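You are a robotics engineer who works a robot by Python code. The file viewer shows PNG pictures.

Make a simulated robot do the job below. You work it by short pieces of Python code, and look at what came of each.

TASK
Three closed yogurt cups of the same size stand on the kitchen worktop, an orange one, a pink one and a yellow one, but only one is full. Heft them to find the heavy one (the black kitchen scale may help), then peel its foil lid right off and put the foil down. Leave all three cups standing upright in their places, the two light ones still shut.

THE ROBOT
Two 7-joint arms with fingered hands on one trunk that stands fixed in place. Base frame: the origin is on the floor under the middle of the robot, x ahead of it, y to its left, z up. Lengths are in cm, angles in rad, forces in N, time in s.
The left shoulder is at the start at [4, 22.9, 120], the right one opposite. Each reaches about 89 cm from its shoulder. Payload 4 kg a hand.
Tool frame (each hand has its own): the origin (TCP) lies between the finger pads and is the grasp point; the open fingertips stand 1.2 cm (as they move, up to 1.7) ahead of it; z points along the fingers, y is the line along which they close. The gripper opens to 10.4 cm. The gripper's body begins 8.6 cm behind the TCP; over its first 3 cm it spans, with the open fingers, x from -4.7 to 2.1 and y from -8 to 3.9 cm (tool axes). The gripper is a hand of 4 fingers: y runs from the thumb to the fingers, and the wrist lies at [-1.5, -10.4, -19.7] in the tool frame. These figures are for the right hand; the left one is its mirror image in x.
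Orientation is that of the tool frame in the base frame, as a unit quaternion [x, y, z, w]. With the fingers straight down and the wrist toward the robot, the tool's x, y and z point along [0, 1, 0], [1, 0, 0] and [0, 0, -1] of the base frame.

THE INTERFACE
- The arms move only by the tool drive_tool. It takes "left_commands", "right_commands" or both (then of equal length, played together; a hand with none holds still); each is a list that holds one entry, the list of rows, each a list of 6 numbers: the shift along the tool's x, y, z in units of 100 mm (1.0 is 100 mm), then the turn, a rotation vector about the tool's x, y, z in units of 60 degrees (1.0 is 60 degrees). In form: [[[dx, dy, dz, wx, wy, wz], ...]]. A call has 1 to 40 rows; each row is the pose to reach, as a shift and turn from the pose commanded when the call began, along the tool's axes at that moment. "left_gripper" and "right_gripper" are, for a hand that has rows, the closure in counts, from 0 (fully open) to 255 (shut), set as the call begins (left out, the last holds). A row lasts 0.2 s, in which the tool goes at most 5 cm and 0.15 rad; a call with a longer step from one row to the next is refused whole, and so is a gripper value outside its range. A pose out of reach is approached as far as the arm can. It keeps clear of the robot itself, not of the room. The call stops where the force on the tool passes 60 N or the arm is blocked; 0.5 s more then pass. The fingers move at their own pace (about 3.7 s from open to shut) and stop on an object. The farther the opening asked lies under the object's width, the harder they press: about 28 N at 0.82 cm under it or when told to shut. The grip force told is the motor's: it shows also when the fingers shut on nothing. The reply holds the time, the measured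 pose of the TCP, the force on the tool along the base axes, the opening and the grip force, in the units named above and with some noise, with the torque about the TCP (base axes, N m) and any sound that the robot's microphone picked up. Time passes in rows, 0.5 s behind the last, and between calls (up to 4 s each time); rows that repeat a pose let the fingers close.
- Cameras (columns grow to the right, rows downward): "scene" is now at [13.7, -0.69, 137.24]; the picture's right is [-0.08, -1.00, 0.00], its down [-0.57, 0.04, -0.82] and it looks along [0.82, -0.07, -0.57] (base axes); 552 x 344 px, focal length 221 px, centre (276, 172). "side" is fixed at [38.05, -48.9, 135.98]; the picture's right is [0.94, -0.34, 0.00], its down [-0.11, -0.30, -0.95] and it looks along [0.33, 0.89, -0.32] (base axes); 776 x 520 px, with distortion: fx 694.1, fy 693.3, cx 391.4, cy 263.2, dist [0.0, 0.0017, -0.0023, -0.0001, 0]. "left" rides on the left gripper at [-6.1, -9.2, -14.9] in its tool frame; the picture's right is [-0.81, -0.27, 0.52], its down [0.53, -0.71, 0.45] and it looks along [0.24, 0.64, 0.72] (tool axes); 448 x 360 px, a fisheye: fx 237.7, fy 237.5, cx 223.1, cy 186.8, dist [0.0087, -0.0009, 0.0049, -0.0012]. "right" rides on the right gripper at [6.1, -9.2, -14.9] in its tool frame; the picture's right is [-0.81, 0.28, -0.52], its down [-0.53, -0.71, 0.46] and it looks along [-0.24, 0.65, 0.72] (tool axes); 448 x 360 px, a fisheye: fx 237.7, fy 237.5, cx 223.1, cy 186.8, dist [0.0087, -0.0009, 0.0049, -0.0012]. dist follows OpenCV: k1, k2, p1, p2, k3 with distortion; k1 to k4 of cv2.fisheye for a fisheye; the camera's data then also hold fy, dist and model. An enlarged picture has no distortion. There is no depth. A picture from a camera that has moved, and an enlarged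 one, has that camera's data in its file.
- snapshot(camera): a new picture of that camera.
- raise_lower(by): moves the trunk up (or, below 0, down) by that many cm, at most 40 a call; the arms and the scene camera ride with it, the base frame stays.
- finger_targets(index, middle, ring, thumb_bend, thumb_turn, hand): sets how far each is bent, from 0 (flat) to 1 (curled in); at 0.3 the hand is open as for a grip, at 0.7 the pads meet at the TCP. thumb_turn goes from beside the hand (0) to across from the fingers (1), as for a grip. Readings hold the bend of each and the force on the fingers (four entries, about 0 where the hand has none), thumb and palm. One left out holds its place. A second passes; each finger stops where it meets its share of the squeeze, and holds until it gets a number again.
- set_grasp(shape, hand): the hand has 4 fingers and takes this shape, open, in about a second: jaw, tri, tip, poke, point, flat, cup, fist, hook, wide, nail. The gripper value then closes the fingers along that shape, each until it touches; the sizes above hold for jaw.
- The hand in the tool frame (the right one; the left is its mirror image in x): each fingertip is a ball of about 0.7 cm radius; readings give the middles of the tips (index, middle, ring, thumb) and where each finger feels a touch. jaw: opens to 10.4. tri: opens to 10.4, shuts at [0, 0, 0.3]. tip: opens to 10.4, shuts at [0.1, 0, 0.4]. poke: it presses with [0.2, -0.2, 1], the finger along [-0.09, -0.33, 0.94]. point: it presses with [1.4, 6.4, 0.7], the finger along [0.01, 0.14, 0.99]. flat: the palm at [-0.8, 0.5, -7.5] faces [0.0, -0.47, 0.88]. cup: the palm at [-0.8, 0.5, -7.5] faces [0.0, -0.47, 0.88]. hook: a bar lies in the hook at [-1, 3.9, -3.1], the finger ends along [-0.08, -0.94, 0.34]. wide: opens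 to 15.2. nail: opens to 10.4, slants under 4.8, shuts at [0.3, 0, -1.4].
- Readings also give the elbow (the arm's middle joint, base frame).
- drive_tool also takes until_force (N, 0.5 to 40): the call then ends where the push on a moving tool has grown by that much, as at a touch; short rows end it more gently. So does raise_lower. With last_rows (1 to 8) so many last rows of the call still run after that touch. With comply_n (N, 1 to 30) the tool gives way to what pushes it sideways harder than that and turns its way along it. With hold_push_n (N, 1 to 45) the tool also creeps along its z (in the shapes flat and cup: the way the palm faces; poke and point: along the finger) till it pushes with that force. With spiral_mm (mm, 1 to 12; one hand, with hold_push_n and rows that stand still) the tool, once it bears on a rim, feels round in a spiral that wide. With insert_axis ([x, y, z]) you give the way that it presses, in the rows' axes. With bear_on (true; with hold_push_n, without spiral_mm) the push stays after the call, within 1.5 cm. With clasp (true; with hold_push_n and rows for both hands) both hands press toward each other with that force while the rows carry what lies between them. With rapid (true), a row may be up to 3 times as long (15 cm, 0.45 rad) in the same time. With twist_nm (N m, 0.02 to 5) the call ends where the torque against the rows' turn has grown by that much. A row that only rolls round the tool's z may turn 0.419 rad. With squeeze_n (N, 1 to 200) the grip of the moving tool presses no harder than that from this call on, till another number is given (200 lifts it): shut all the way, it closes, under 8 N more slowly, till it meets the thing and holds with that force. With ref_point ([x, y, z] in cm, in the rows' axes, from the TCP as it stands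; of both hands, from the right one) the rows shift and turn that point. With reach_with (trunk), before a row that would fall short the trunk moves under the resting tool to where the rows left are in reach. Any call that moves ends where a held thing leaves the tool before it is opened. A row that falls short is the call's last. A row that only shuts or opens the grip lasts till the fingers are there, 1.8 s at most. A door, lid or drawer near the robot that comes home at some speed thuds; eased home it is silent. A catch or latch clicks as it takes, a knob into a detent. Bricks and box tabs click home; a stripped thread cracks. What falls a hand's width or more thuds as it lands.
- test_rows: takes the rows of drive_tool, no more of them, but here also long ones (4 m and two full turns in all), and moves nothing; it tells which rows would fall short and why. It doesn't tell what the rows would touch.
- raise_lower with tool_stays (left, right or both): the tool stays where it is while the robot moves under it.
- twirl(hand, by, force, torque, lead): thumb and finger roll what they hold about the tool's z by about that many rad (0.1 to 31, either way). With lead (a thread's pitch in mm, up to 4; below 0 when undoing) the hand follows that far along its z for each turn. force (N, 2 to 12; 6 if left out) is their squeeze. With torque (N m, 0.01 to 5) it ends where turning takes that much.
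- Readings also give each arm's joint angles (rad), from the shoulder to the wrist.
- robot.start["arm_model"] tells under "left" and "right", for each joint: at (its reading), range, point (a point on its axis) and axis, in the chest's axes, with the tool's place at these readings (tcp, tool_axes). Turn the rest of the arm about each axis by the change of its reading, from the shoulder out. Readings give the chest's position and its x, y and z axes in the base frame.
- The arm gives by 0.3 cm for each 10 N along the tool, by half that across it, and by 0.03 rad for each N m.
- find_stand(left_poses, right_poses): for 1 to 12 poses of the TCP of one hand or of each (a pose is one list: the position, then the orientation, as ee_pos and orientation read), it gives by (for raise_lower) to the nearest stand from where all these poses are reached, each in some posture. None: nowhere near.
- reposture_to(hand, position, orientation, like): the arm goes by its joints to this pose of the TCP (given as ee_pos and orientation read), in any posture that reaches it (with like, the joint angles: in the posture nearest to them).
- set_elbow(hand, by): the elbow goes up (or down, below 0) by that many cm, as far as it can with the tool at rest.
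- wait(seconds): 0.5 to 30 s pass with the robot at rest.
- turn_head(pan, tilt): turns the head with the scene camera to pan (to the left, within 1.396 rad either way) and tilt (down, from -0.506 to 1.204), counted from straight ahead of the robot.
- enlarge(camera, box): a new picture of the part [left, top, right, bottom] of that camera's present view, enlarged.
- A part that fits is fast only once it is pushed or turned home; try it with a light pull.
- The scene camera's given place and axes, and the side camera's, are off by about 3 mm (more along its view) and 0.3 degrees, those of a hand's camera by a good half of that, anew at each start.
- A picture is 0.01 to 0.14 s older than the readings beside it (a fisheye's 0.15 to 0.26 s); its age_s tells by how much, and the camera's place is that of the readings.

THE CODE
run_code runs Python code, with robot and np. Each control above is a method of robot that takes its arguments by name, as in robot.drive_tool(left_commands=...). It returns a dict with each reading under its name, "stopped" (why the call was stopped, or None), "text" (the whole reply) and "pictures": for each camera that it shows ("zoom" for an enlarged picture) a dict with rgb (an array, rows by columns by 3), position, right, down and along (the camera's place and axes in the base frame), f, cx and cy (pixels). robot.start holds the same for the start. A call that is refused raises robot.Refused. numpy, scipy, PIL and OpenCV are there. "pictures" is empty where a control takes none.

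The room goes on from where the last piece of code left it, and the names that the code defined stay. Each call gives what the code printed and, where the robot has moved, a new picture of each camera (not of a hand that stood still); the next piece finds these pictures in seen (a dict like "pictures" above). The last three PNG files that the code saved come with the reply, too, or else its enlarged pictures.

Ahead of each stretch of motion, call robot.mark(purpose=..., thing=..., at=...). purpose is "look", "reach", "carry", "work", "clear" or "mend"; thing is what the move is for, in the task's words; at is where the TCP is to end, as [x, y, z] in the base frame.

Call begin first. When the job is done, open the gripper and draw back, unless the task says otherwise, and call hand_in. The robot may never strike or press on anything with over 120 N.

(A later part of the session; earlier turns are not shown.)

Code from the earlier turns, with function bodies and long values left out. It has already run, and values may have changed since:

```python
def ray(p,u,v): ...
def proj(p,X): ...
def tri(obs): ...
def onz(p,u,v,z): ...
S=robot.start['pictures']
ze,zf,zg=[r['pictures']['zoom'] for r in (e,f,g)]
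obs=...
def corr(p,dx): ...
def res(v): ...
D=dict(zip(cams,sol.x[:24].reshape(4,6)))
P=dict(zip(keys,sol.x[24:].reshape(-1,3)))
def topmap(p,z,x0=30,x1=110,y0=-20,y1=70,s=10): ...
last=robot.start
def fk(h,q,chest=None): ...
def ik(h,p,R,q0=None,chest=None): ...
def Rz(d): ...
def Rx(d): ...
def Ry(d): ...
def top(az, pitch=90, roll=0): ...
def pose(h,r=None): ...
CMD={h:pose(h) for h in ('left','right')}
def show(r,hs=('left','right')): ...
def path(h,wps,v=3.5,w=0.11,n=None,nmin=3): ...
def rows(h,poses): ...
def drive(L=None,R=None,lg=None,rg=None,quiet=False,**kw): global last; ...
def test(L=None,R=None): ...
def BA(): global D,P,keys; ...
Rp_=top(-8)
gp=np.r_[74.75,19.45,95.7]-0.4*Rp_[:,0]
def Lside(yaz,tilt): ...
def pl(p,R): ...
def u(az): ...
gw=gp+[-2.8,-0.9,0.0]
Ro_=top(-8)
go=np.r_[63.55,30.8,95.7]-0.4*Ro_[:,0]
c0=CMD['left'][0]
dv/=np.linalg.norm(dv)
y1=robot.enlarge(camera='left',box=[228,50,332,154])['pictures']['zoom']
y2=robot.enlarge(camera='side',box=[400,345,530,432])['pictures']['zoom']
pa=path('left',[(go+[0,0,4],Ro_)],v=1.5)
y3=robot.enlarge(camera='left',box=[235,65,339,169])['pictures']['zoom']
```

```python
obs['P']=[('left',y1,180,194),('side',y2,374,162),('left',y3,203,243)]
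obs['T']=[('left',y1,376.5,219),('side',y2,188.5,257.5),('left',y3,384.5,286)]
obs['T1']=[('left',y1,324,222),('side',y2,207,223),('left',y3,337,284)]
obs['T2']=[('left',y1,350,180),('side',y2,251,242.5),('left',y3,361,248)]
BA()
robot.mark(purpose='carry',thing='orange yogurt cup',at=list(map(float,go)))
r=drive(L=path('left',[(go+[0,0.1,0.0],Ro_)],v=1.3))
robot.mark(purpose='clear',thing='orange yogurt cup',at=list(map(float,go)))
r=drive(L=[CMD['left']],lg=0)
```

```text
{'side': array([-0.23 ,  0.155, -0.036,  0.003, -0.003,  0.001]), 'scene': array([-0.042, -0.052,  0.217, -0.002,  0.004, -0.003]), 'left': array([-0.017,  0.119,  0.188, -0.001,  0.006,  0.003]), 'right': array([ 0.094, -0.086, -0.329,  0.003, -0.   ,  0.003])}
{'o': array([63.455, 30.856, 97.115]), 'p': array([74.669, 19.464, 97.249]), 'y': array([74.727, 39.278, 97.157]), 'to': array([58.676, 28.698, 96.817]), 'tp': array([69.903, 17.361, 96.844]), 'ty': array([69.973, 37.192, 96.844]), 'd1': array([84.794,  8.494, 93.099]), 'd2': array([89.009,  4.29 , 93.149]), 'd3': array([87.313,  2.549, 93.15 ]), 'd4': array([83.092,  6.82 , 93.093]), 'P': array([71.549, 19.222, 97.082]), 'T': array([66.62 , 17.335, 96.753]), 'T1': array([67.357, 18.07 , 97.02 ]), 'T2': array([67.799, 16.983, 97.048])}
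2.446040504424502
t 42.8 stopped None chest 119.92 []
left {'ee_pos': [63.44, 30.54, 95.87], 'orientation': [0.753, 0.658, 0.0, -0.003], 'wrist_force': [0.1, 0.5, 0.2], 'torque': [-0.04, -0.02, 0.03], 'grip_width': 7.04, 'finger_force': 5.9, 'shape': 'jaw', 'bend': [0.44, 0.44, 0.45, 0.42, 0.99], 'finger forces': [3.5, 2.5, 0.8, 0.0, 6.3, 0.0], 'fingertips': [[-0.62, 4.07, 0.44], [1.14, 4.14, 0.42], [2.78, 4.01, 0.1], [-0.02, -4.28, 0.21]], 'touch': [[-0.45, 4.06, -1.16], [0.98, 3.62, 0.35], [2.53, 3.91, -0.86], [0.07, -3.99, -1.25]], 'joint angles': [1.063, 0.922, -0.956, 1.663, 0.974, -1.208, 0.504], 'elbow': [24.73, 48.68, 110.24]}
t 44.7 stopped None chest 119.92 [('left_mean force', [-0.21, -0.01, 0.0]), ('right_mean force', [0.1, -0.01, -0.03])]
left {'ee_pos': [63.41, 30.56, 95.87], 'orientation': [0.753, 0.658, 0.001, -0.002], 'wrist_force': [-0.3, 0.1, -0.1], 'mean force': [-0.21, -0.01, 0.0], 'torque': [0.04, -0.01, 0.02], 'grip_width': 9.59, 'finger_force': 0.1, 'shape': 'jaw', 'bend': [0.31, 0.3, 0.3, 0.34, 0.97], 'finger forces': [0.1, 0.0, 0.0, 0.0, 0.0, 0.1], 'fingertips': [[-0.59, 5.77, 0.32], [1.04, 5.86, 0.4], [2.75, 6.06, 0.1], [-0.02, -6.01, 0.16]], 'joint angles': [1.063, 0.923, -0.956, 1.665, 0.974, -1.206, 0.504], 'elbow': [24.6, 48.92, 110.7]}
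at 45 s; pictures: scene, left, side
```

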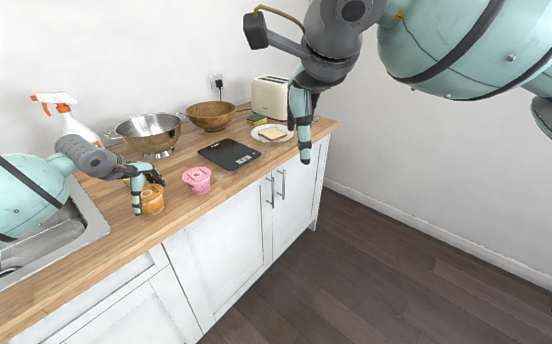

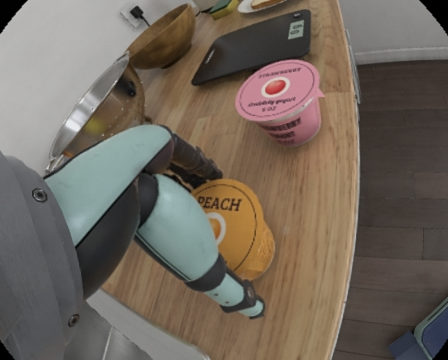

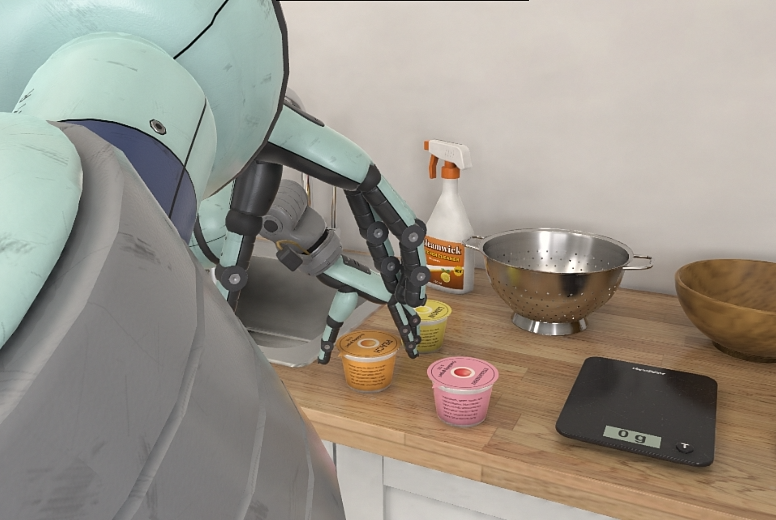

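```python
Cp=P['P'].copy();taz=21
def ikc(h,p,R,q0=None,chest=None):
    return ik(h,np.array(p)-R@[0,1.5,0]+[0,0,0.85],R,q0,chest)
def chain(h,poses,chest,q=None,every=1):
    q=np.array(last[h+'_joint angles']) if q is None else q
    for i,(p,R) in enumerate(poses):
        q,e_=ikc(h,p,R,q,chest);pts=fk(h,q,chest)[2]
        if i%every==0 or i==len(poses)-1: print(p,q,round(e_,2),'elb',pts[3],'wr',pts[5])
    return q
RL=Lside(-8,40);gl=Cp-[0,0,2.6]
for ch in (110,105):
    print(ch)
    chain('left',path('left',[(go+[0,0,7],Ro_),(gl+[0,3,8],RL),(gl,RL)]),ch,every=5)
    T0=Cp-4.7*u(taz)
    q=chain('right',path('right',[(T0-5*u(taz)+[0,0,1],top(taz,32)),(T0,top(taz,32))]),ch,every=4)
    chain('right',[(T0+s*u(taz)+[0,0,s],top(taz+s,32+2*s)) for s in (2,4,6,8,9,10)],ch,q)
```

```text
110
[63.494 30.5   97.242] [ 1.248  0.885 -0.863  1.635  1.086 -1.447  0.441] 0.0 elb [ 27.057  48.102 104.414] wr [ 51.869  33.645 117.815]
[ 65.349  29.028 102.685] [ 1.334  0.809 -0.788  1.453  1.235 -1.474  0.41 ] 0.0 elb [ 29.181  46.341 106.167] wr [ 54.267  36.041 122.563]
[ 71.077  23.657 102.551] [ 1.239  0.614 -0.578  1.041  1.539 -1.302  0.335] 0.0 elb [ 32.402  41.395 102.971] wr [ 61.395  40.63  115.739]
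[71.549 19.222 94.482] [ 1.069  0.553 -0.557  1.088  1.516 -1.161  0.315] 0.0 elb [31.725 39.626 97.782] wr [ 61.952  36.799 106.863]
[ 47.676  -6.014 118.666] [ 1.993  0.477 -1.167  1.865 -1.741  1.876 -1.843] 0.0 elb [ 32.637 -36.207 124.198] wr [ 34.551  -7.945 138.425]
[ 50.178   3.133 109.066] [ 1.776  0.42  -1.427  2.242 -2.509  1.635 -1.562] 0.0 elb [ 35.954 -34.163 117.119] wr [ 30.266  -3.096 119.828]
[ 56.041  10.679 101.921] [ 2.428 -0.284 -2.516  2.042 -2.812  1.278 -0.303] 0.07 elb [ 27.221 -11.526 133.062] wr [ 34.859   1.817 105.34 ]
[63.659 16.348 97.716] [ 2.133 -0.351 -2.516  1.613 -2.812  1.218 -0.499] 2.1 elb [ 32.2    -9.342 124.876] wr [ 41.842   8.652 100.625]
[67.162 17.537 97.082] [ 2.05  -0.351 -2.516  1.44  -2.812  1.112 -0.574] 2.52 elb [ 33.336  -9.342 122.484] wr [ 45.31   10.101 100.496]
[69.029 18.254 99.082] [ 2.076 -0.336 -2.516  1.365 -2.812  0.946 -0.601] 2.0 elb [ 33.173  -9.828 123.354] wr [ 47.731  10.016 103.374]
[ 70.896  18.971 101.082] [ 2.094 -0.313 -2.516  1.276 -2.812  0.753 -0.634] 1.43 elb [ 33.182 -10.563 124.018] wr [ 50.444   9.491 106.561]
[ 72.763  19.687 103.082] [ 2.026 -0.215 -2.367  1.16  -2.812  0.581 -0.865] 0.68 elb [ 34.825 -13.458 122.681] wr [ 53.342   8.755 109.697]
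[ 74.63   20.404 105.082] [ 2.034 -0.246 -2.413  1.009 -2.721  0.373 -0.919] 0.0 elb [ 34.5   -12.517 122.733] wr [ 56.055   8.397 112.591]
[ 75.564  20.763 106.082] [ 2.054 -0.306 -2.516  0.9   -2.575  0.238 -0.955] 0.0 elb [ 33.807 -10.811 122.871] wr [ 57.413   8.556 114.357]
[ 76.497  21.121 107.082] [ 2.022 -0.326 -2.516  0.765 -2.036  0.146 -1.51 ] 0.01 elb [ 33.97  -10.141 121.799] wr [ 58.789   8.741 116.108]
105
[63.494 30.5   97.242] [ 1.372  0.864 -0.884  1.587  1.138 -1.521  0.427] 0.0 elb [ 28.102  47.584 102.161] wr [ 51.869  33.645 117.814]
[ 65.349  29.028 102.685] [ 1.464  0.78  -0.821  1.38   1.272 -1.54   0.4  ] 0.0 elb [ 30.165  45.56  104.323] wr [ 54.267  36.041 122.563]
[ 71.077  23.657 102.551] [ 1.352  0.6   -0.6    0.99   1.543 -1.359  0.368] 0.0 elb [ 33.289  40.94  101.105] wr [ 61.395  40.63  115.739]
[71.549 19.222 94.482] [ 1.16   0.563 -0.578  1.092  1.523 -1.211  0.381] 0.0 elb [32.581 39.882 95.374] wr [ 61.953  36.799 106.863]
[ 47.676  -6.014 118.666] [ 2.086  0.437 -1.154  1.724 -1.695  1.904 -1.923] 0.0 elb [ 31.622 -34.935 122.062] wr [ 34.551  -7.944 138.425]
[ 50.178   3.133 109.066] [ 1.857  0.414 -1.348  2.18  -2.388  1.632 -1.625] 0.0 elb [ 35.248 -34.017 114.936] wr [ 30.266  -3.095 119.829]
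[ 56.041  10.679 101.921] [ 2.405 -0.067 -2.345  2.053 -2.812  1.247 -0.576] 0.01 elb [ 28.612 -18.409 128.964] wr [ 34.894   1.74  105.311]
[63.659 16.348 97.716] [ 2.253 -0.343 -2.516  1.651 -2.812  1.163 -0.457] 1.21 elb [ 30.322  -9.626 123.203] wr [42.061  8.035 99.641]
[67.162 17.537 97.082] [ 2.159 -0.344 -2.516  1.477 -2.812  1.073 -0.536] 1.59 elb [ 31.892  -9.586 120.656] wr [45.464  9.594 99.376]
[69.029 18.254 99.082] [ 2.185 -0.317 -2.516  1.399 -2.812  0.883 -0.564] 1.21 elb [ 31.747 -10.427 121.58 ] wr [ 47.988   9.202 102.717]
[ 70.896  18.971 101.082] [ 2.193 -0.295 -2.516  1.296 -2.812  0.686 -0.6  ] 0.7 elb [ 31.842 -11.164 121.955] wr [ 50.653   8.73  105.979]
[ 72.763  19.687 103.082] [ 2.177 -0.273 -2.506  1.168 -2.812  0.488 -0.654] 0.0 elb [ 32.296 -11.842 121.656] wr [ 53.415   8.148 109.035]
[ 74.63   20.404 105.082] [ 2.153 -0.295 -2.516  0.977 -2.565  0.269 -0.909] 0.0 elb [ 32.504 -11.164 120.815] wr [ 56.054   8.396 112.59 ]
[ 75.564  20.763 106.082] [ 2.123 -0.311 -2.516  0.852 -2.155  0.174 -1.335] 0.0 elb [ 32.785 -10.628 119.87 ] wr [ 57.41    8.557 114.354]
[ 76.497  21.121 107.082] [ 1.993 -0.257 -2.205  0.689 -1.646  0.28  -2.198] 0.01 elb [ 34.609 -11.741 116.778] wr [ 58.789   8.746 116.116]
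at 45 s; pictures: none, as the robot has not moved
```

```python
for ch in (110,106):
  for q0 in ([1.3,0.1,-0.9,1.4,-0.5,-0.8,1.2],[1.0,-0.2,-0.5,1.4,0.5,-0.8,1.2],[1.3,0.1,-0.9,1.4,2.3,0.8,-0.5]):
    print(ch,q0)
    q=chain('right',[(T0-8*u(taz)+[0,0,4],top(taz,32)),(T0,top(taz,32))]+[(T0+s*u(taz)+[0,0,s],top(taz+s,32+2*s)) for s in (2,4,6,8,9,10,11)],ch,np.array(q0))
```

```text
110 [1.3, 0.1, -0.9, 1.4, -0.5, -0.8, 1.2]
[ 59.693  14.67  101.082] [ 0.934  0.106 -1.139  1.828 -0.451 -1.09   1.125] 0.0 elb [ 32.568 -23.787  90.507] wr [ 38.715   5.004 102.261]
[67.162 17.537 97.082] [ 0.965  0.002 -1.137  1.45  -0.553 -0.85   1.278] 0.0 elb [ 33.103 -20.196  91.481] wr [46.183  7.871 98.262]
[69.029 18.254 99.082] [ 1.066 -0.011 -1.129  1.388 -0.351 -0.825  1.19 ] 0.0 elb [ 34.799 -19.75   94.536] wr [ 48.473   7.893 101.868]
[ 70.896  18.971 101.082] [ 1.172 -0.031 -1.128  1.299 -0.147 -0.792  1.098] 0.0 elb [ 36.202 -19.075  97.897] wr [ 50.888   7.979 105.465]
[ 72.763  19.687 103.082] [ 1.281 -0.061 -1.132  1.176  0.066 -0.747  0.99 ] 0.0 elb [ 37.2   -18.025 101.486] wr [ 53.419   8.141 109.044]
[ 74.63   20.404 105.082] [ 1.39  -0.11  -1.135  1.009  0.301 -0.692  0.839] 0.0 elb [ 37.657 -16.338 105.2  ] wr [ 56.061   8.389 112.598]
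[ 75.564  20.763 106.082] [ 1.446 -0.146 -1.134  0.9    0.433 -0.661  0.737] 0.0 elb [ 37.621 -15.125 107.121] wr [ 57.42    8.548 114.364]
[ 76.497  21.121 107.082] [ 1.502 -0.196 -1.122  0.765  0.578 -0.629  0.601] 0.0 elb [ 37.31  -13.474 109.059] wr [ 58.803   8.732 116.119]
[ 77.431  21.479 108.082] [ 1.562 -0.272 -1.079  0.576  0.74  -0.596  0.407] 0.0 elb [ 36.516 -11.029 111.177] wr [ 60.207   8.942 117.865]
110 [1.0, -0.2, -0.5, 1.4, 0.5, -0.8, 1.2]
[ 59.693  14.67  101.082] [ 0.776  0.017 -0.973  1.828 -0.485 -1.001  0.923] 0.0 elb [ 29.408 -20.944  86.609] wr [ 38.716   5.004 102.26 ]
[67.162 17.537 97.082] [ 0.83  -0.077 -0.951  1.45  -0.594 -0.757  1.079] 0.0 elb [ 30.437 -17.768  88.282] wr [46.183  7.871 98.261]
[69.029 18.254 99.082] [ 0.943 -0.083 -0.951  1.388 -0.384 -0.769  0.988] 0.0 elb [ 32.704 -17.549  91.431] wr [ 48.473   7.893 101.866]
[ 70.896  18.971 101.082] [ 1.059 -0.097 -0.951  1.299 -0.181 -0.769  0.9  ] 0.0 elb [ 34.601 -17.088  94.914] wr [ 50.888   7.979 105.463]
[ 72.763  19.687 103.082] [ 1.177 -0.121 -0.951  1.176  0.022 -0.753  0.8  ] 0.0 elb [ 36.026 -16.247  98.671] wr [ 53.419   8.141 109.043]
[ 74.63   20.404 105.082] [ 1.298 -0.164 -0.944  1.009  0.233 -0.722  0.668] 0.0 elb [ 36.863 -14.813 102.697] wr [ 56.06    8.389 112.597]
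[ 75.564  20.763 106.082] [ 1.362 -0.195 -0.938  0.9    0.346 -0.701  0.583] 0.0 elb [ 37.01  -13.78  104.887] wr [ 57.42    8.548 114.362]
[ 76.497  21.121 107.082] [ 1.43  -0.239 -0.922  0.765  0.468 -0.674  0.474] 0.0 elb [ 36.873 -12.366 107.239] wr [ 58.802   8.732 116.119]
[ 77.431  21.479 108.082] [ 1.51  -0.305 -0.884  0.576  0.603 -0.636  0.32 ] 0.0 elb [ 36.254 -10.284 110.024] wr [ 60.207   8.942 117.864]
110 [1.3, 0.1, -0.9, 1.4, 2.3, 0.8, -0.5]
[ 59.693  14.67  101.082] [ 1.297  0.196 -1.516  1.828  2.812  1.245 -1.613] 0.0 elb [ 37.186 -26.617 100.902] wr [ 38.71    5.018 102.252]
[67.162 17.537 97.082] [ 1.28   0.076 -1.547  1.45   2.73   1.015 -1.476] 0.0 elb [ 37.192 -22.453 100.193] wr [46.179  7.885 98.253]
[69.029 18.254 99.082] [ 1.136  0.018 -1.226  1.388  2.812  0.852 -1.848] 0.0 elb [ 35.756 -20.62   96.429] wr [ 48.466   7.908 101.858]
[ 70.896  18.971 101.082] [ 0.823 -0.351 -0.546  1.292  2.812  0.687 -2.693] 0.84 elb [29.132 -9.53  90.325] wr [ 50.39    8.857 104.985]
[ 72.763  19.687 103.082] [ 0.946 -0.351 -0.585  1.177  2.812  0.72  -2.596] 2.35 elb [31.285 -9.436 93.503] wr [ 51.979  10.216 107.304]
[ 74.63   20.404 105.082] [ 1.055 -0.351 -0.627  1.057  2.812  0.71  -2.502] 4.09 elb [32.855 -9.338 96.518] wr [ 53.506  11.232 108.979]
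[ 75.564  20.763 106.082] [ 1.104 -0.351 -0.648  0.997  2.812  0.691 -2.458] 5.03 elb [33.451 -9.291 97.924] wr [ 54.264  11.566 109.617]
[ 76.497  21.121 107.082] [ 1.15  -0.351 -0.668  0.938  2.812  0.664 -2.413] 6.01 elb [33.95  -9.244 99.271] wr [ 55.028  11.782 110.156]
[ 77.431  21.479 108.082] [ 1.195 -0.351 -0.69   0.877  2.812  0.628 -2.369] 7.02 elb [ 34.369  -9.197 100.582] wr [ 55.809  11.886 110.618]
106 [1.3, 0.1, -0.9, 1.4, -0.5, -0.8, 1.2]
[ 59.693  14.67  101.082] [ 1.019  0.096 -1.119  1.85  -0.357 -1.148  1.088] 0.0 elb [ 34.17  -23.459  89.067] wr [ 38.715   5.004 102.26 ]
[67.162 17.537 97.082] [ 1.038  0.004 -1.126  1.487 -0.449 -0.9    1.216] 0.0 elb [ 34.384 -20.261  89.648] wr [46.183  7.871 98.262]
[69.029 18.254 99.082] [ 1.136 -0.013 -1.113  1.412 -0.256 -0.871  1.134] 0.0 elb [ 35.825 -19.716  92.775] wr [ 48.473   7.893 101.867]
[ 70.896  18.971 101.082] [ 1.239 -0.036 -1.104  1.309 -0.059 -0.833  1.043] 0.0 elb [ 36.943 -18.919  96.141] wr [ 50.888   7.979 105.464]
[ 72.763  19.687 103.082] [ 1.344 -0.071 -1.099  1.171  0.147 -0.784  0.929] 0.0 elb [ 37.644 -17.713  99.686] wr [ 53.419   8.141 109.044]
[ 74.63   20.404 105.082] [ 1.449 -0.128 -1.089  0.986  0.373 -0.729  0.766] 0.0 elb [ 37.786 -15.798 103.329] wr [ 56.061   8.389 112.598]
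[ 75.564  20.763 106.082] [ 1.504 -0.169 -1.078  0.864  0.498 -0.698  0.656] 0.0 elb [ 37.569 -14.425 105.248] wr [ 57.42    8.548 114.363]
[ 76.497  21.121 107.082] [ 1.563 -0.227 -1.053  0.709  0.635 -0.666  0.511] 0.0 elb [ 37.022 -12.535 107.274] wr [ 58.802   8.732 116.119]
[ 77.431  21.479 108.082] [ 1.638 -0.323 -0.985  0.467  0.792 -0.623  0.29 ] 0.0 elb [ 35.718  -9.524 109.849] wr [ 60.206   8.942 117.864]
106 [1.0, -0.2, -0.5, 1.4, 0.5, -0.8, 1.2]
[ 59.693  14.67  101.082] [ 0.87   0.009 -0.966  1.85  -0.398 -1.079  0.894] 0.0 elb [ 31.513 -20.686  85.142] wr [ 38.716   5.004 102.259]
[67.162 17.537 97.082] [ 0.91  -0.071 -0.956  1.487 -0.488 -0.827  1.027] 0.0 elb [ 32.1   -17.945  86.427] wr [46.183  7.871 98.26 ]
[69.029 18.254 99.082] [ 1.018 -0.084 -0.945  1.412 -0.293 -0.83   0.943] 0.0 elb [ 34.027 -17.542  89.649] wr [ 48.473   7.892 101.866]
[ 70.896  18.971 101.082] [ 1.127 -0.105 -0.929  1.309 -0.102 -0.821  0.85 ] 0.0 elb [ 35.538 -16.842  93.087] wr [ 50.888   7.979 105.463]
[ 72.763  19.687 103.082] [ 1.242 -0.135 -0.918  1.172  0.09  -0.8    0.748] 0.0 elb [ 36.64  -15.842  96.872] wr [ 53.419   8.141 109.042]
[ 74.63   20.404 105.082] [ 1.362 -0.184 -0.899  0.986  0.289 -0.765  0.61 ] 0.0 elb [ 37.138 -14.221 100.951] wr [ 56.06    8.389 112.597]
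[ 75.564  20.763 106.082] [ 1.427 -0.22  -0.883  0.864  0.395 -0.741  0.519] 0.0 elb [ 37.079 -13.047 103.191] wr [ 57.419   8.548 114.362]
[ 76.497  21.121 107.082] [ 1.5   -0.27  -0.858  0.709  0.509 -0.71   0.404] 0.0 elb [ 36.69  -11.465 105.727] wr [ 58.802   8.733 116.118]
[ 77.431  21.479 108.082] [ 1.601 -0.351 -0.8    0.467  0.645 -0.655  0.228] 0.0 elb [ 35.559  -8.966 109.107] wr [ 60.206   8.943 117.863]
106 [1.3, 0.1, -0.9, 1.4, 2.3, 0.8, -0.5]
[ 59.693  14.67  101.082] [ 1.107  0.133 -1.208  1.85   2.812  1.183 -1.949] 0.0 elb [ 35.397 -24.636  91.555] wr [ 38.709   5.021 102.251]
[67.162 17.537 97.082] [ 1.113  0.035 -1.223  1.487  2.721  0.937 -1.824] 0.0 elb [ 35.471 -21.222  91.701] wr [46.178  7.886 98.256]
[69.029 18.254 99.082] [ 0.876 -0.212 -0.725  1.412  2.812  0.767 -2.472] 0.02 elb [ 31.043 -13.654  86.491] wr [ 48.458   7.924 101.854]
[ 70.896  18.971 101.082] [ 0.897 -0.351 -0.565  1.303  2.812  0.76  -2.652] 1.35 elb [30.486 -9.484 88.217] wr [ 50.096   9.3   104.572]
[ 72.763  19.687 103.082] [ 1.012 -0.351 -0.6    1.186  2.812  0.774 -2.56 ] 2.99 elb [32.301 -9.4   91.338] wr [ 51.63   10.563 106.595]
[ 74.63   20.404 105.082] [ 1.113 -0.351 -0.635  1.068  2.812  0.749 -2.475] 4.84 elb [33.579 -9.319 94.205] wr [ 53.149  11.428 108.042]
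[ 75.564  20.763 106.082] [ 1.158 -0.351 -0.652  1.009  2.812  0.725 -2.434] 5.81 elb [34.062 -9.28  95.541] wr [ 53.918  11.694 108.607]
[ 76.497  21.121 107.082] [ 1.202 -0.351 -0.669  0.95   2.812  0.693 -2.394] 6.82 elb [34.465 -9.242 96.831] wr [ 54.701  11.854 109.094]
[ 77.431  21.479 108.082] [ 1.244 -0.351 -0.687  0.89   2.812  0.654 -2.352] 7.85 elb [34.803 -9.202 98.102] wr [ 55.506  11.916 109.519]
at 45 s; pictures: none, as the robot has not moved
```

```python
RL=Lside(-8,43);gl=np.r_[Cp[:2],94.5]+0.15*u(-98)+[0.15,0,0]
c0=CMD['left'][0]
pa=path('left',[(c0+[0,0,4.5],Ro_),(gl+[0,0,17],RL)],v=2.6,w=0.1)
test(L=pa)
robot.mark(purpose='reach',thing='pink yogurt cup',at=list(map(float,gl)))
r=drive(L=pa)
qa=np.array(last['right_joint angles'])
qb,_=ikc('right',T0-10*u(taz)+[0,0,6],top(taz,34),np.array([1.0,0.1,-1.2,1.8,-0.5,-1.1,1.2]),110)
print(qb)
for s in np.linspace(0,1,9):
    a_,b_,pts=fk('right',qa+(qb-qa)*s,110);print(a_,'wr',pts[5],'cam',a_+b_@[6.1,-9.2,-14.9])
```

```text
every row is in reach
left fingertips at the last pose, as now bent (base frame): [[77.2, 17.7, 111.7], [77.4, 18.7, 110.4], [77.7, 20.1, 109.4], [65.6, 19.8, 111.4]]
t 50.1 stopped None chest 119.9 []
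left {'ee_pos': [71.57, 18.97, 111.54], 'orientation': [0.693, 0.6, -0.302, 0.26], 'wrist_force': [-0.3, -1.1, -0.3], 'torque': [0.02, 0.02, -0.02], 'grip_width': 9.59, 'finger_force': 0.1, 'shape': 'jaw', 'bend': [0.31, 0.3, 0.3, 0.34, 0.97], 'finger forces': [0.1, 0.0, 0.1, 0.0, 0.1, 0.0], 'fingertips': [[-0.59, 5.77, 0.32], [1.04, 5.86, 0.4], [2.75, 6.06, 0.1], [-0.02, -6.01, 0.16]], 'joint angles': [1.234, 0.578, -0.654, 1.101, 1.524, -1.215, 0.41], 'elbow': [32.89, 40.31, 112.33]}
[ 1.01   0.135 -1.167  1.92  -0.346 -1.21   1.113]
[ 46.064  -7.222 110.557] wr [ 35.341  -8.623 130.128] cam [ 36.672  -1.05  125.307]
[ 41.807   4.181 108.226] wr [ 36.852  -6.936 126.984] cam [ 37.538   2.076 126.148]
[ 36.829  12.927 110.781] wr [ 37.974  -5.262 123.736] cam [ 40.024   3.216 126.251]
[ 34.698  18.035 116.482] wr [ 38.701  -3.604 120.441] cam [ 43.497   3.39  123.686]
[ 37.063  19.79  121.919] wr [ 39.04   -1.967 117.153] cam [ 45.886   3.909 118.205]
[ 43.046  19.258 123.874] wr [ 39.003  -0.355 113.924] cam [ 45.553   5.524 111.67 ]
[ 50.079  17.619 120.796] wr [ 38.61    1.229 110.804] cam [ 42.842   8.099 106.624]
[ 55.381  15.667 113.13 ] wr [ 37.888   2.781 107.838] cam [ 39.834  10.89  104.224]
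[ 57.043  13.653 102.689] wr [ 36.871   4.297 105.065] cam [ 38.522  13.077 103.393]
at 50 s; pictures: scene, left, side
```

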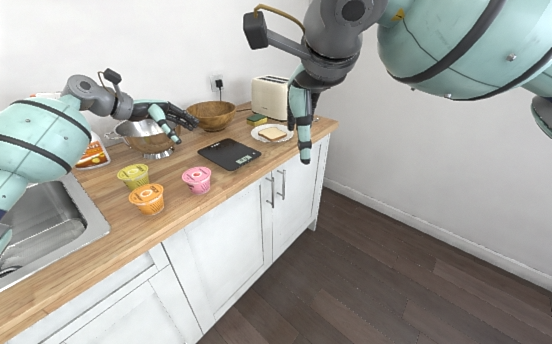

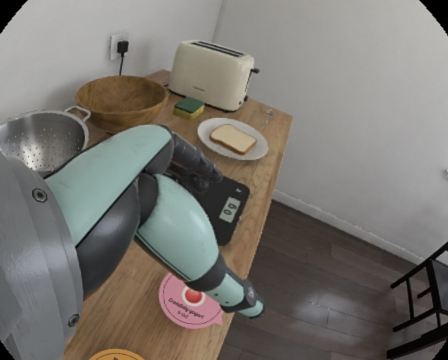

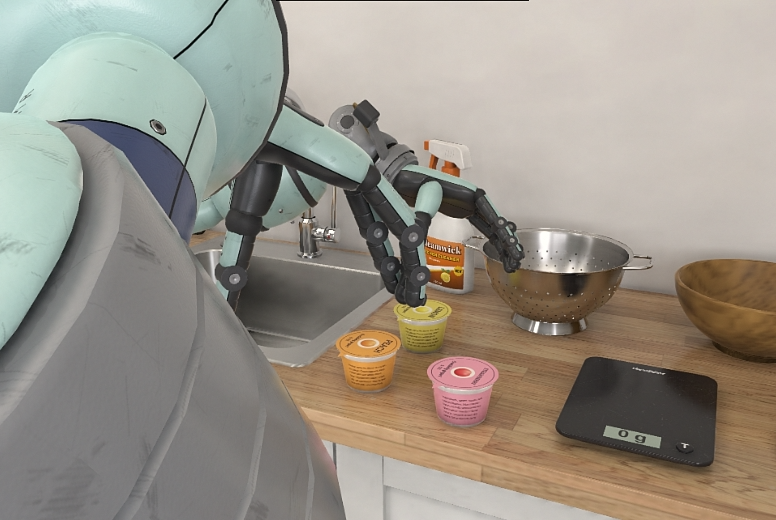

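```python
before={h:pose(h) for h in CMD}
last=robot.raise_lower(by=-10);show(last);print(last['chest position'],last['chest axes'])
for h in CMD: CMD[h]=(CMD[h][0]+[0,0,-10],CMD[h][1])
pa=path('left',[(gl,RL)],v=1.5);test(L=pa)
```

```text
t 53.9 stopped None chest 109.85 []
left {'ee_pos': [71.52, 19.05, 101.65], 'orientation': [0.693, 0.602, -0.301, 0.26], 'wrist_force': [-0.2, -0.4, -0.9], 'torque': [-0.02, -0.02, 0.03], 'grip_width': 9.59, 'finger_force': 0.1, 'shape': 'jaw', 'bend': [0.31, 0.3, 0.3, 0.34, 0.97], 'finger forces': [0.1, 0.0, 0.0, 0.0, 0.0, 0.0], 'fingertips': [[-0.59, 5.77, 0.32], [1.04, 5.86, 0.4], [2.75, 6.06, 0.1], [-0.02, -6.01, 0.16]], 'joint angles': [1.25, 0.583, -0.679, 1.093, 1.541, -1.204, 0.408], 'elbow': [33.03, 40.41, 102.57]}
right {'ee_pos': [47.68, -7.23, 109.92], 'orientation': [0.707, 0.707, 0.0, 0.001], 'wrist_force': [0.9, -0.3, 0.0], 'torque': [0.0, -0.01, 0.01], 'grip_width': 10.38, 'finger_force': 0.1, 'shape': 'jaw', 'bend': [0.3, 0.3, 0.3, 0.3, 0.97], 'finger forces': [0.1, 0.0, 0.0, 0.1, 0.0, 0.0], 'fingertips': [[0.63, 5.82, 0.28], [-1.08, 5.92, 0.35], [-2.77, 5.91, -0.02], [-0.08, -5.97, 0.23]], 'joint angles': [1.871, 0.552, -1.257, 2.032, -1.798, 1.81, -1.738], 'elbow': [33.0, -38.58, 119.9]}
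[1.5, 0.04, 109.85] [[0.9999, 0.0, -0.0132], [0.0, 1.0, 0.0], [0.0132, 0.0, 0.9999]]
every row is in reach
left fingertips at the last pose, as now bent (base frame): [[77.3, 17.7, 94.7], [77.5, 18.7, 93.4], [77.8, 20.1, 92.4], [65.7, 19.8, 94.5]]
at 54 s; pictures: scene, right, left, side
```

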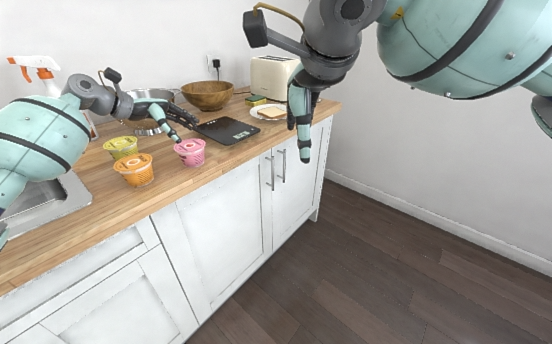

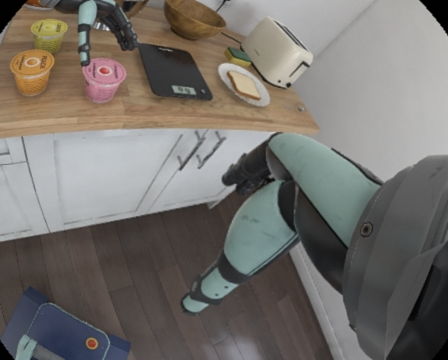

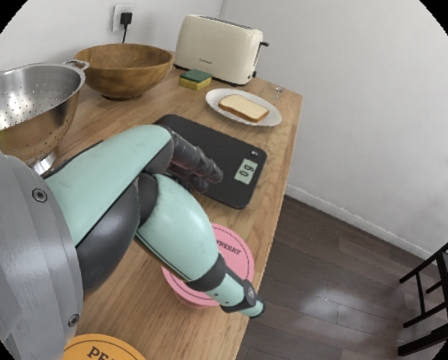

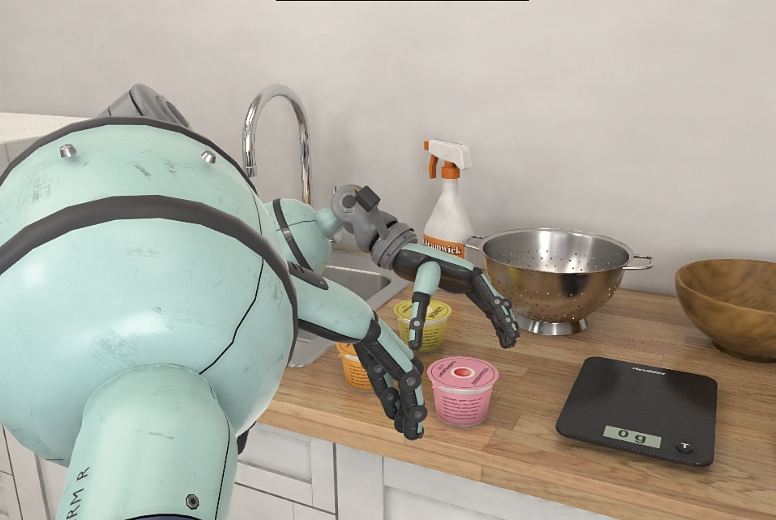

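```python
r=drive(L=pa,until_force=5)
k1=robot.enlarge(camera='scene',box=[60,90,240,202])
k2=robot.enlarge(camera='side',box=[340,280,560,440])
```

```text
t 59.5 stopped None chest 109.86 []
left {'ee_pos': [71.67, 19.1, 94.5], 'orientation': [0.692, 0.602, -0.302, 0.259], 'wrist_force': [-0.3, 0.7, 0.6], 'torque': [-0.05, -0.02, 0.0], 'grip_width': 9.59, 'finger_force': 0.1, 'shape': 'jaw', 'bend': [0.3, 0.3, 0.3, 0.34, 0.97], 'finger forces': [0.2, 0.0, 0.0, 0.1, 0.0, 0.1], 'fingertips': [[-0.63, 5.85, 0.29], [1.04, 5.86, 0.4], [2.75, 6.06, 0.1], [-0.02, -6.01, 0.16]], 'joint angles': [1.117, 0.579, -0.66, 1.101, 1.534, -1.122, 0.33], 'elbow': [31.68, 40.22, 99.08]}
at 60 s; pictures: scene, left, side, 084_zoom.png, 085_zoom.png
```

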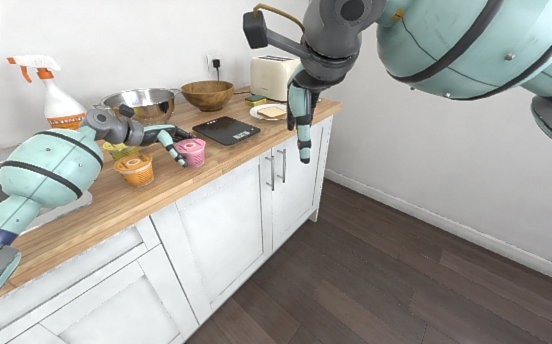

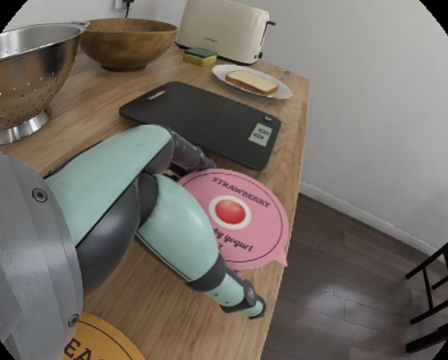

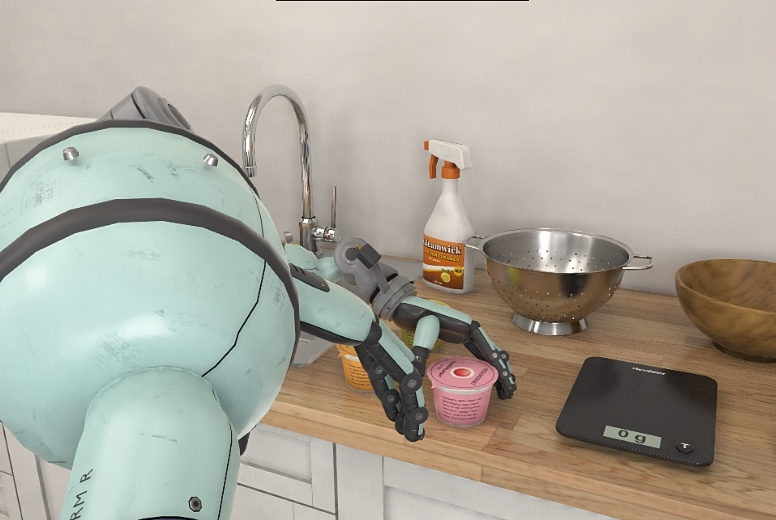

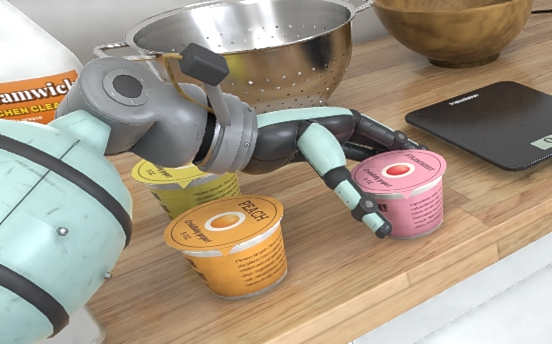

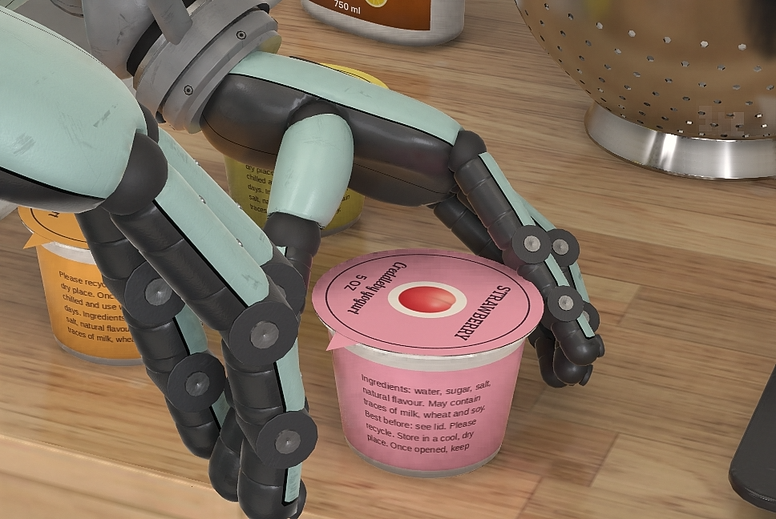

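```python
r=drive(L=[CMD['left']],lg=255,squeeze_n=15)
k1=robot.enlarge(camera='left',box=[175,160,305,290])['pictures']['zoom']
k2=robot.enlarge(camera='side',box=[400,345,530,432])['pictures']['zoom']
```

```text
t 64.3 stopped None chest 109.79 [('left_mean force', [0.11, 0.2, 0.03]), ('right_mean force', [0.06, 0.01, 0.0])]
left {'ee_pos': [71.71, 19.1, 94.5], 'orientation': [0.692, 0.601, -0.302, 0.262], 'wrist_force': [0.9, -0.5, 0.1], 'mean force': [0.11, 0.2, 0.03], 'torque': [-0.04, -0.09, 0.02], 'grip_width': 7.6, 'finger_force': 14.9, 'shape': 'jaw', 'bend': [0.41, 0.48, 0.46, 0.39, 0.99], 'finger forces': [8.4, 4.9, 0.1, 0.1, 12.5, 0.1], 'fingertips': [[-0.65, 4.38, 0.5], [1.12, 3.47, 0.35], [2.69, 3.86, 0.0], [0.02, -4.13, 0.37]], 'touch': [[-0.8, 3.89, -2.43], [0.96, 3.07, 0.41], None, [-0.52, -3.72, -3.22]], 'joint angles': [1.117, 0.579, -0.66, 1.101, 1.536, -1.121, 0.328], 'elbow': [31.68, 40.22, 99.08]}
at 64 s; pictures: scene, left, side, 088_zoom.png, 089_zoom.png
```

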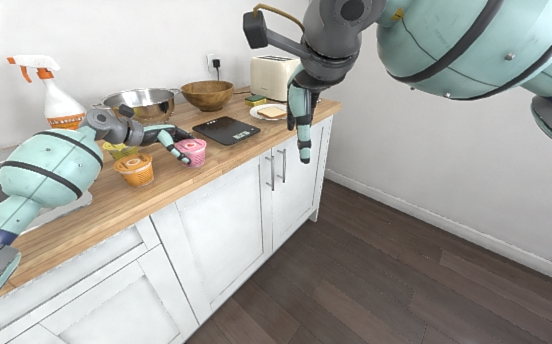

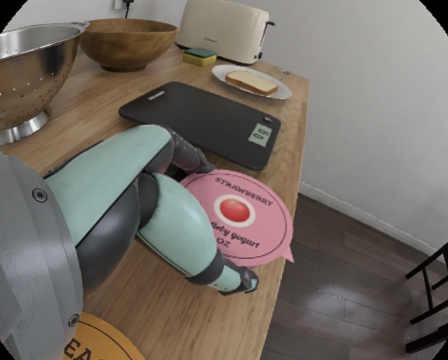

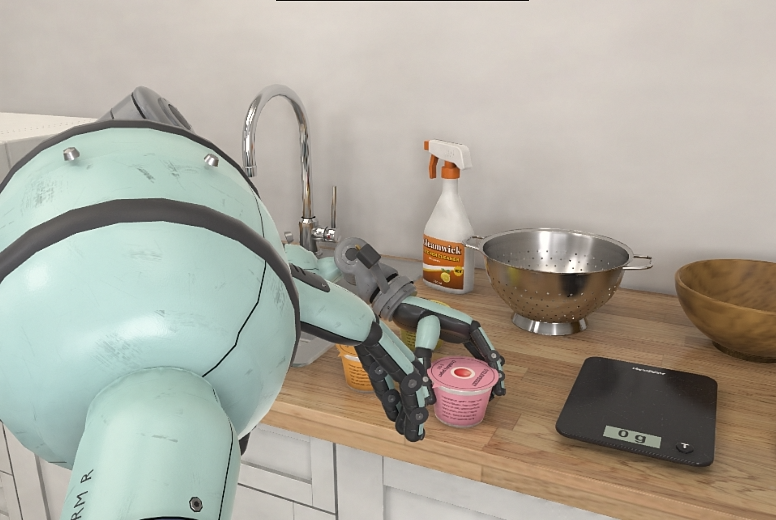

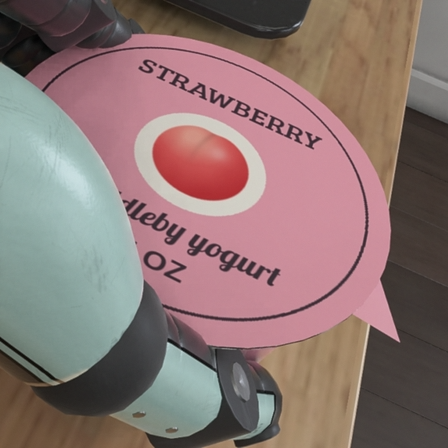

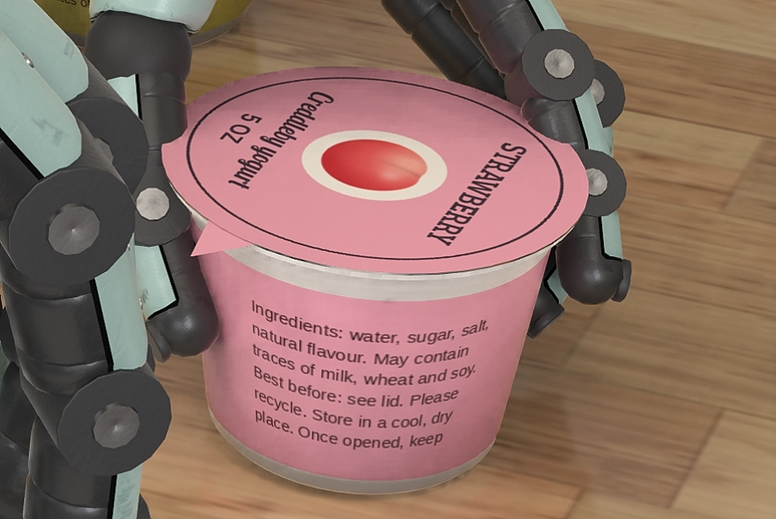

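```python
cl=lambda p,n:corr(p,D[n])
for nm,a_,b_ in [('c',(198,162),(374.5,164)),('t',(400,343),(190.5,256)),('t1',(353,315),(208,221)),('t2',(380,278),(252,243))]:
    print(nm,tri([(cl(k1,'left'),*a_),(cl(k2,'side'),*b_)]))
pre=T0-8*u(taz)+[0,0,3]
Rr=top(taz,32)
qb,_=ikc('right',pre,Rr,np.array([1.05,0.12,-1.25,1.8,-0.5,-1.1,1.2]),110)
robot.mark(purpose='reach',thing='tab of the foil lid of the pink cup',at=list(map(float,T0)))
last=robot.set_grasp(shape='tip',hand='right');show(last,['right'])
try:
    last=robot.reposture_to(hand='right',position=pl(pre,Rr)[:3],orientation=pl(pre,Rr)[3:],like=[float(x) for x in qb]);show(last)
    CMD['right']=(pre,Rr)
except robot.Refused as ex: print(ex)
```

```text
c (array([71.539, 19.043, 97.189]), array([0.087, 0.087]))
t (array([66.606, 16.973, 97.041]), array([0.067, 0.067]))
t1 (array([67.321, 17.766, 97.282]), array([0.076, 0.076]))
t2 (array([67.808, 16.683, 97.272]), array([0.102, 0.102]))
t 65.2 stopped None chest 109.79 []
right {'ee_pos': [47.68, -7.18, 109.75], 'orientation': [0.707, 0.707, -0.001, 0.001], 'wrist_force': [0.2, -0.1, 0.2], 'torque': [-0.03, 0.04, 0.03], 'grip_width': 9.87, 'finger_force': 0.1, 'shape': 'tip', 'bend': [0.31, 0.92, 0.93, 0.3, 0.97], 'finger forces': [0.1, 0.0, 0.0, 0.0, 0.0, 0.0], 'fingertips': [[0.06, 5.76, 0.17], [-0.93, -0.28, -4.42], [-2.53, -0.74, -5.29], [-0.08, -5.97, 0.23]], 'joint angles': [1.868, 0.553, -1.258, 2.033, -1.799, 1.81, -1.737], 'elbow': [33.08, -38.62, 120.1]}
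t 71.3 stopped None chest 109.86 []
left {'ee_pos': [71.64, 19.13, 94.48], 'orientation': [0.692, 0.601, -0.302, 0.262], 'wrist_force': [0.5, -0.4, 0.0], 'torque': [-0.01, -0.06, 0.01], 'grip_width': 7.34, 'finger_force': 15.2, 'shape': 'jaw', 'bend': [0.42, 0.48, 0.47, 0.41, 0.99], 'finger forces': [6.6, 4.8, 0.0, 0.1, 11.2, 0.0], 'fingertips': [[-0.57, 4.3, 0.54], [1.12, 3.47, 0.35], [2.73, 3.72, 0.01], [0.02, -4.13, 0.37]], 'touch': [[-0.94, 4.0, -2.36], [1.05, 2.98, 0.37], None, [0.03, -3.47, -0.36]], 'joint angles': [1.115, 0.581, -0.66, 1.103, 1.536, -1.121, 0.328], 'elbow': [32.14, 40.44, 99.04]}
right {'ee_pos': [59.58, 14.71, 100.16], 'orientation': [0.496, 0.721, 0.399, 0.275], 'wrist_force': [-0.1, -0.4, 0.6], 'torque': [-0.02, -0.01, 0.0], 'grip_width': 9.85, 'finger_force': 0.1, 'shape': 'tip', 'bend': [0.31, 0.93, 0.95, 0.3, 0.97], 'finger forces': [0.0, 0.0, 0.0, 0.0, 0.0, 0.1], 'fingertips': [[0.06, 5.76, 0.17], [-0.87, -0.29, -4.69], [-2.44, -0.69, -5.5], [0.02, -5.97, 0.16]], 'joint angles': [1.347, 0.19, -1.571, 1.841, -0.321, -1.283, 1.576], 'elbow': [37.7, -26.41, 102.32]}
at 71 s; pictures: scene, right, side
```

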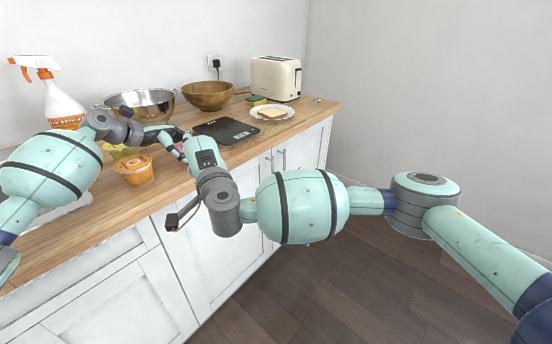

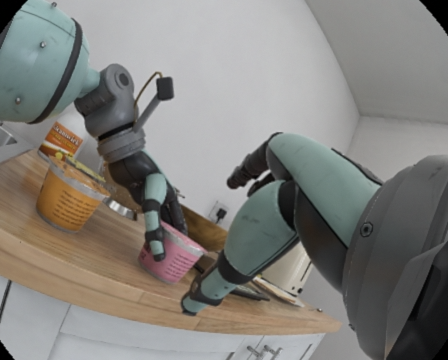

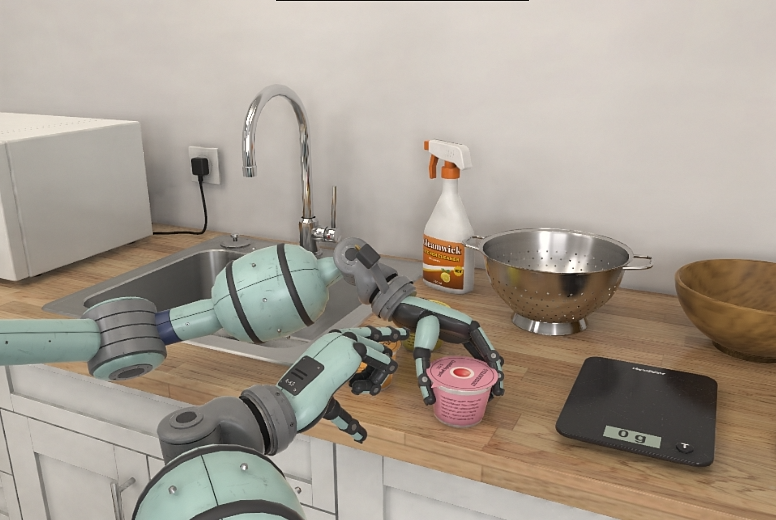

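```python
taz=23
Tb=np.array([67.58,17.25,97.28])
Rr=top(taz,28)
st=Tb-3.2*u(taz)+[0,0,0.3]
pa=path('right',[(st,Rr)],n=14)
r=drive(R=pa,rg=208)
def look(sb=(395,345,485,405),lb=(235,215,335,315),rb=(160,180,260,280)):
    a=robot.enlarge(camera='side',box=list(sb))['pictures']['zoom']
    b=robot.enlarge(camera='left',box=list(lb))['pictures']['zoom']
    c=robot.enlarge(camera='right',box=list(rb))['pictures']['zoom']
    return a,b,c
def tips(h):
    p,R=pose(h);return np.array(last[h+'_fingertips'])@R.T+p
print(tips('right'))
A1=look()
```

```text
t 74.6 stopped None chest 110.02 []
right {'ee_pos': [64.61, 16.07, 97.5], 'orientation': [0.474, 0.715, 0.428, 0.284], 'wrist_force': [0.3, 0.6, -0.2], 'torque': [0.0, -0.02, -0.02], 'grip_width': 2.12, 'finger_force': 0.1, 'shape': 'tip', 'bend': [0.63, 0.93, 0.95, 0.62, 1.0], 'finger forces': [0.0, 0.0, 0.1, 0.0, 0.0, 0.0], 'fingertips': [[0.03, 1.51, 0.45], [-0.87, -0.29, -4.69], [-2.44, -0.69, -5.5], [0.01, -1.83, 0.36]], 'joint angles': [1.3, 0.152, -1.592, 1.613, -0.483, -1.087, 1.71], 'elbow': [37.21, -25.06, 100.74]}
[[65.62  16.53  98.619]
 [61.014 13.607 99.459]
 [60.793 11.809 99.49 ]
 [64.103 15.866 95.717]]
at 75 s; pictures: scene, right, side, 095_zoom.png, 096_zoom.png, 097_zoom.png
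```

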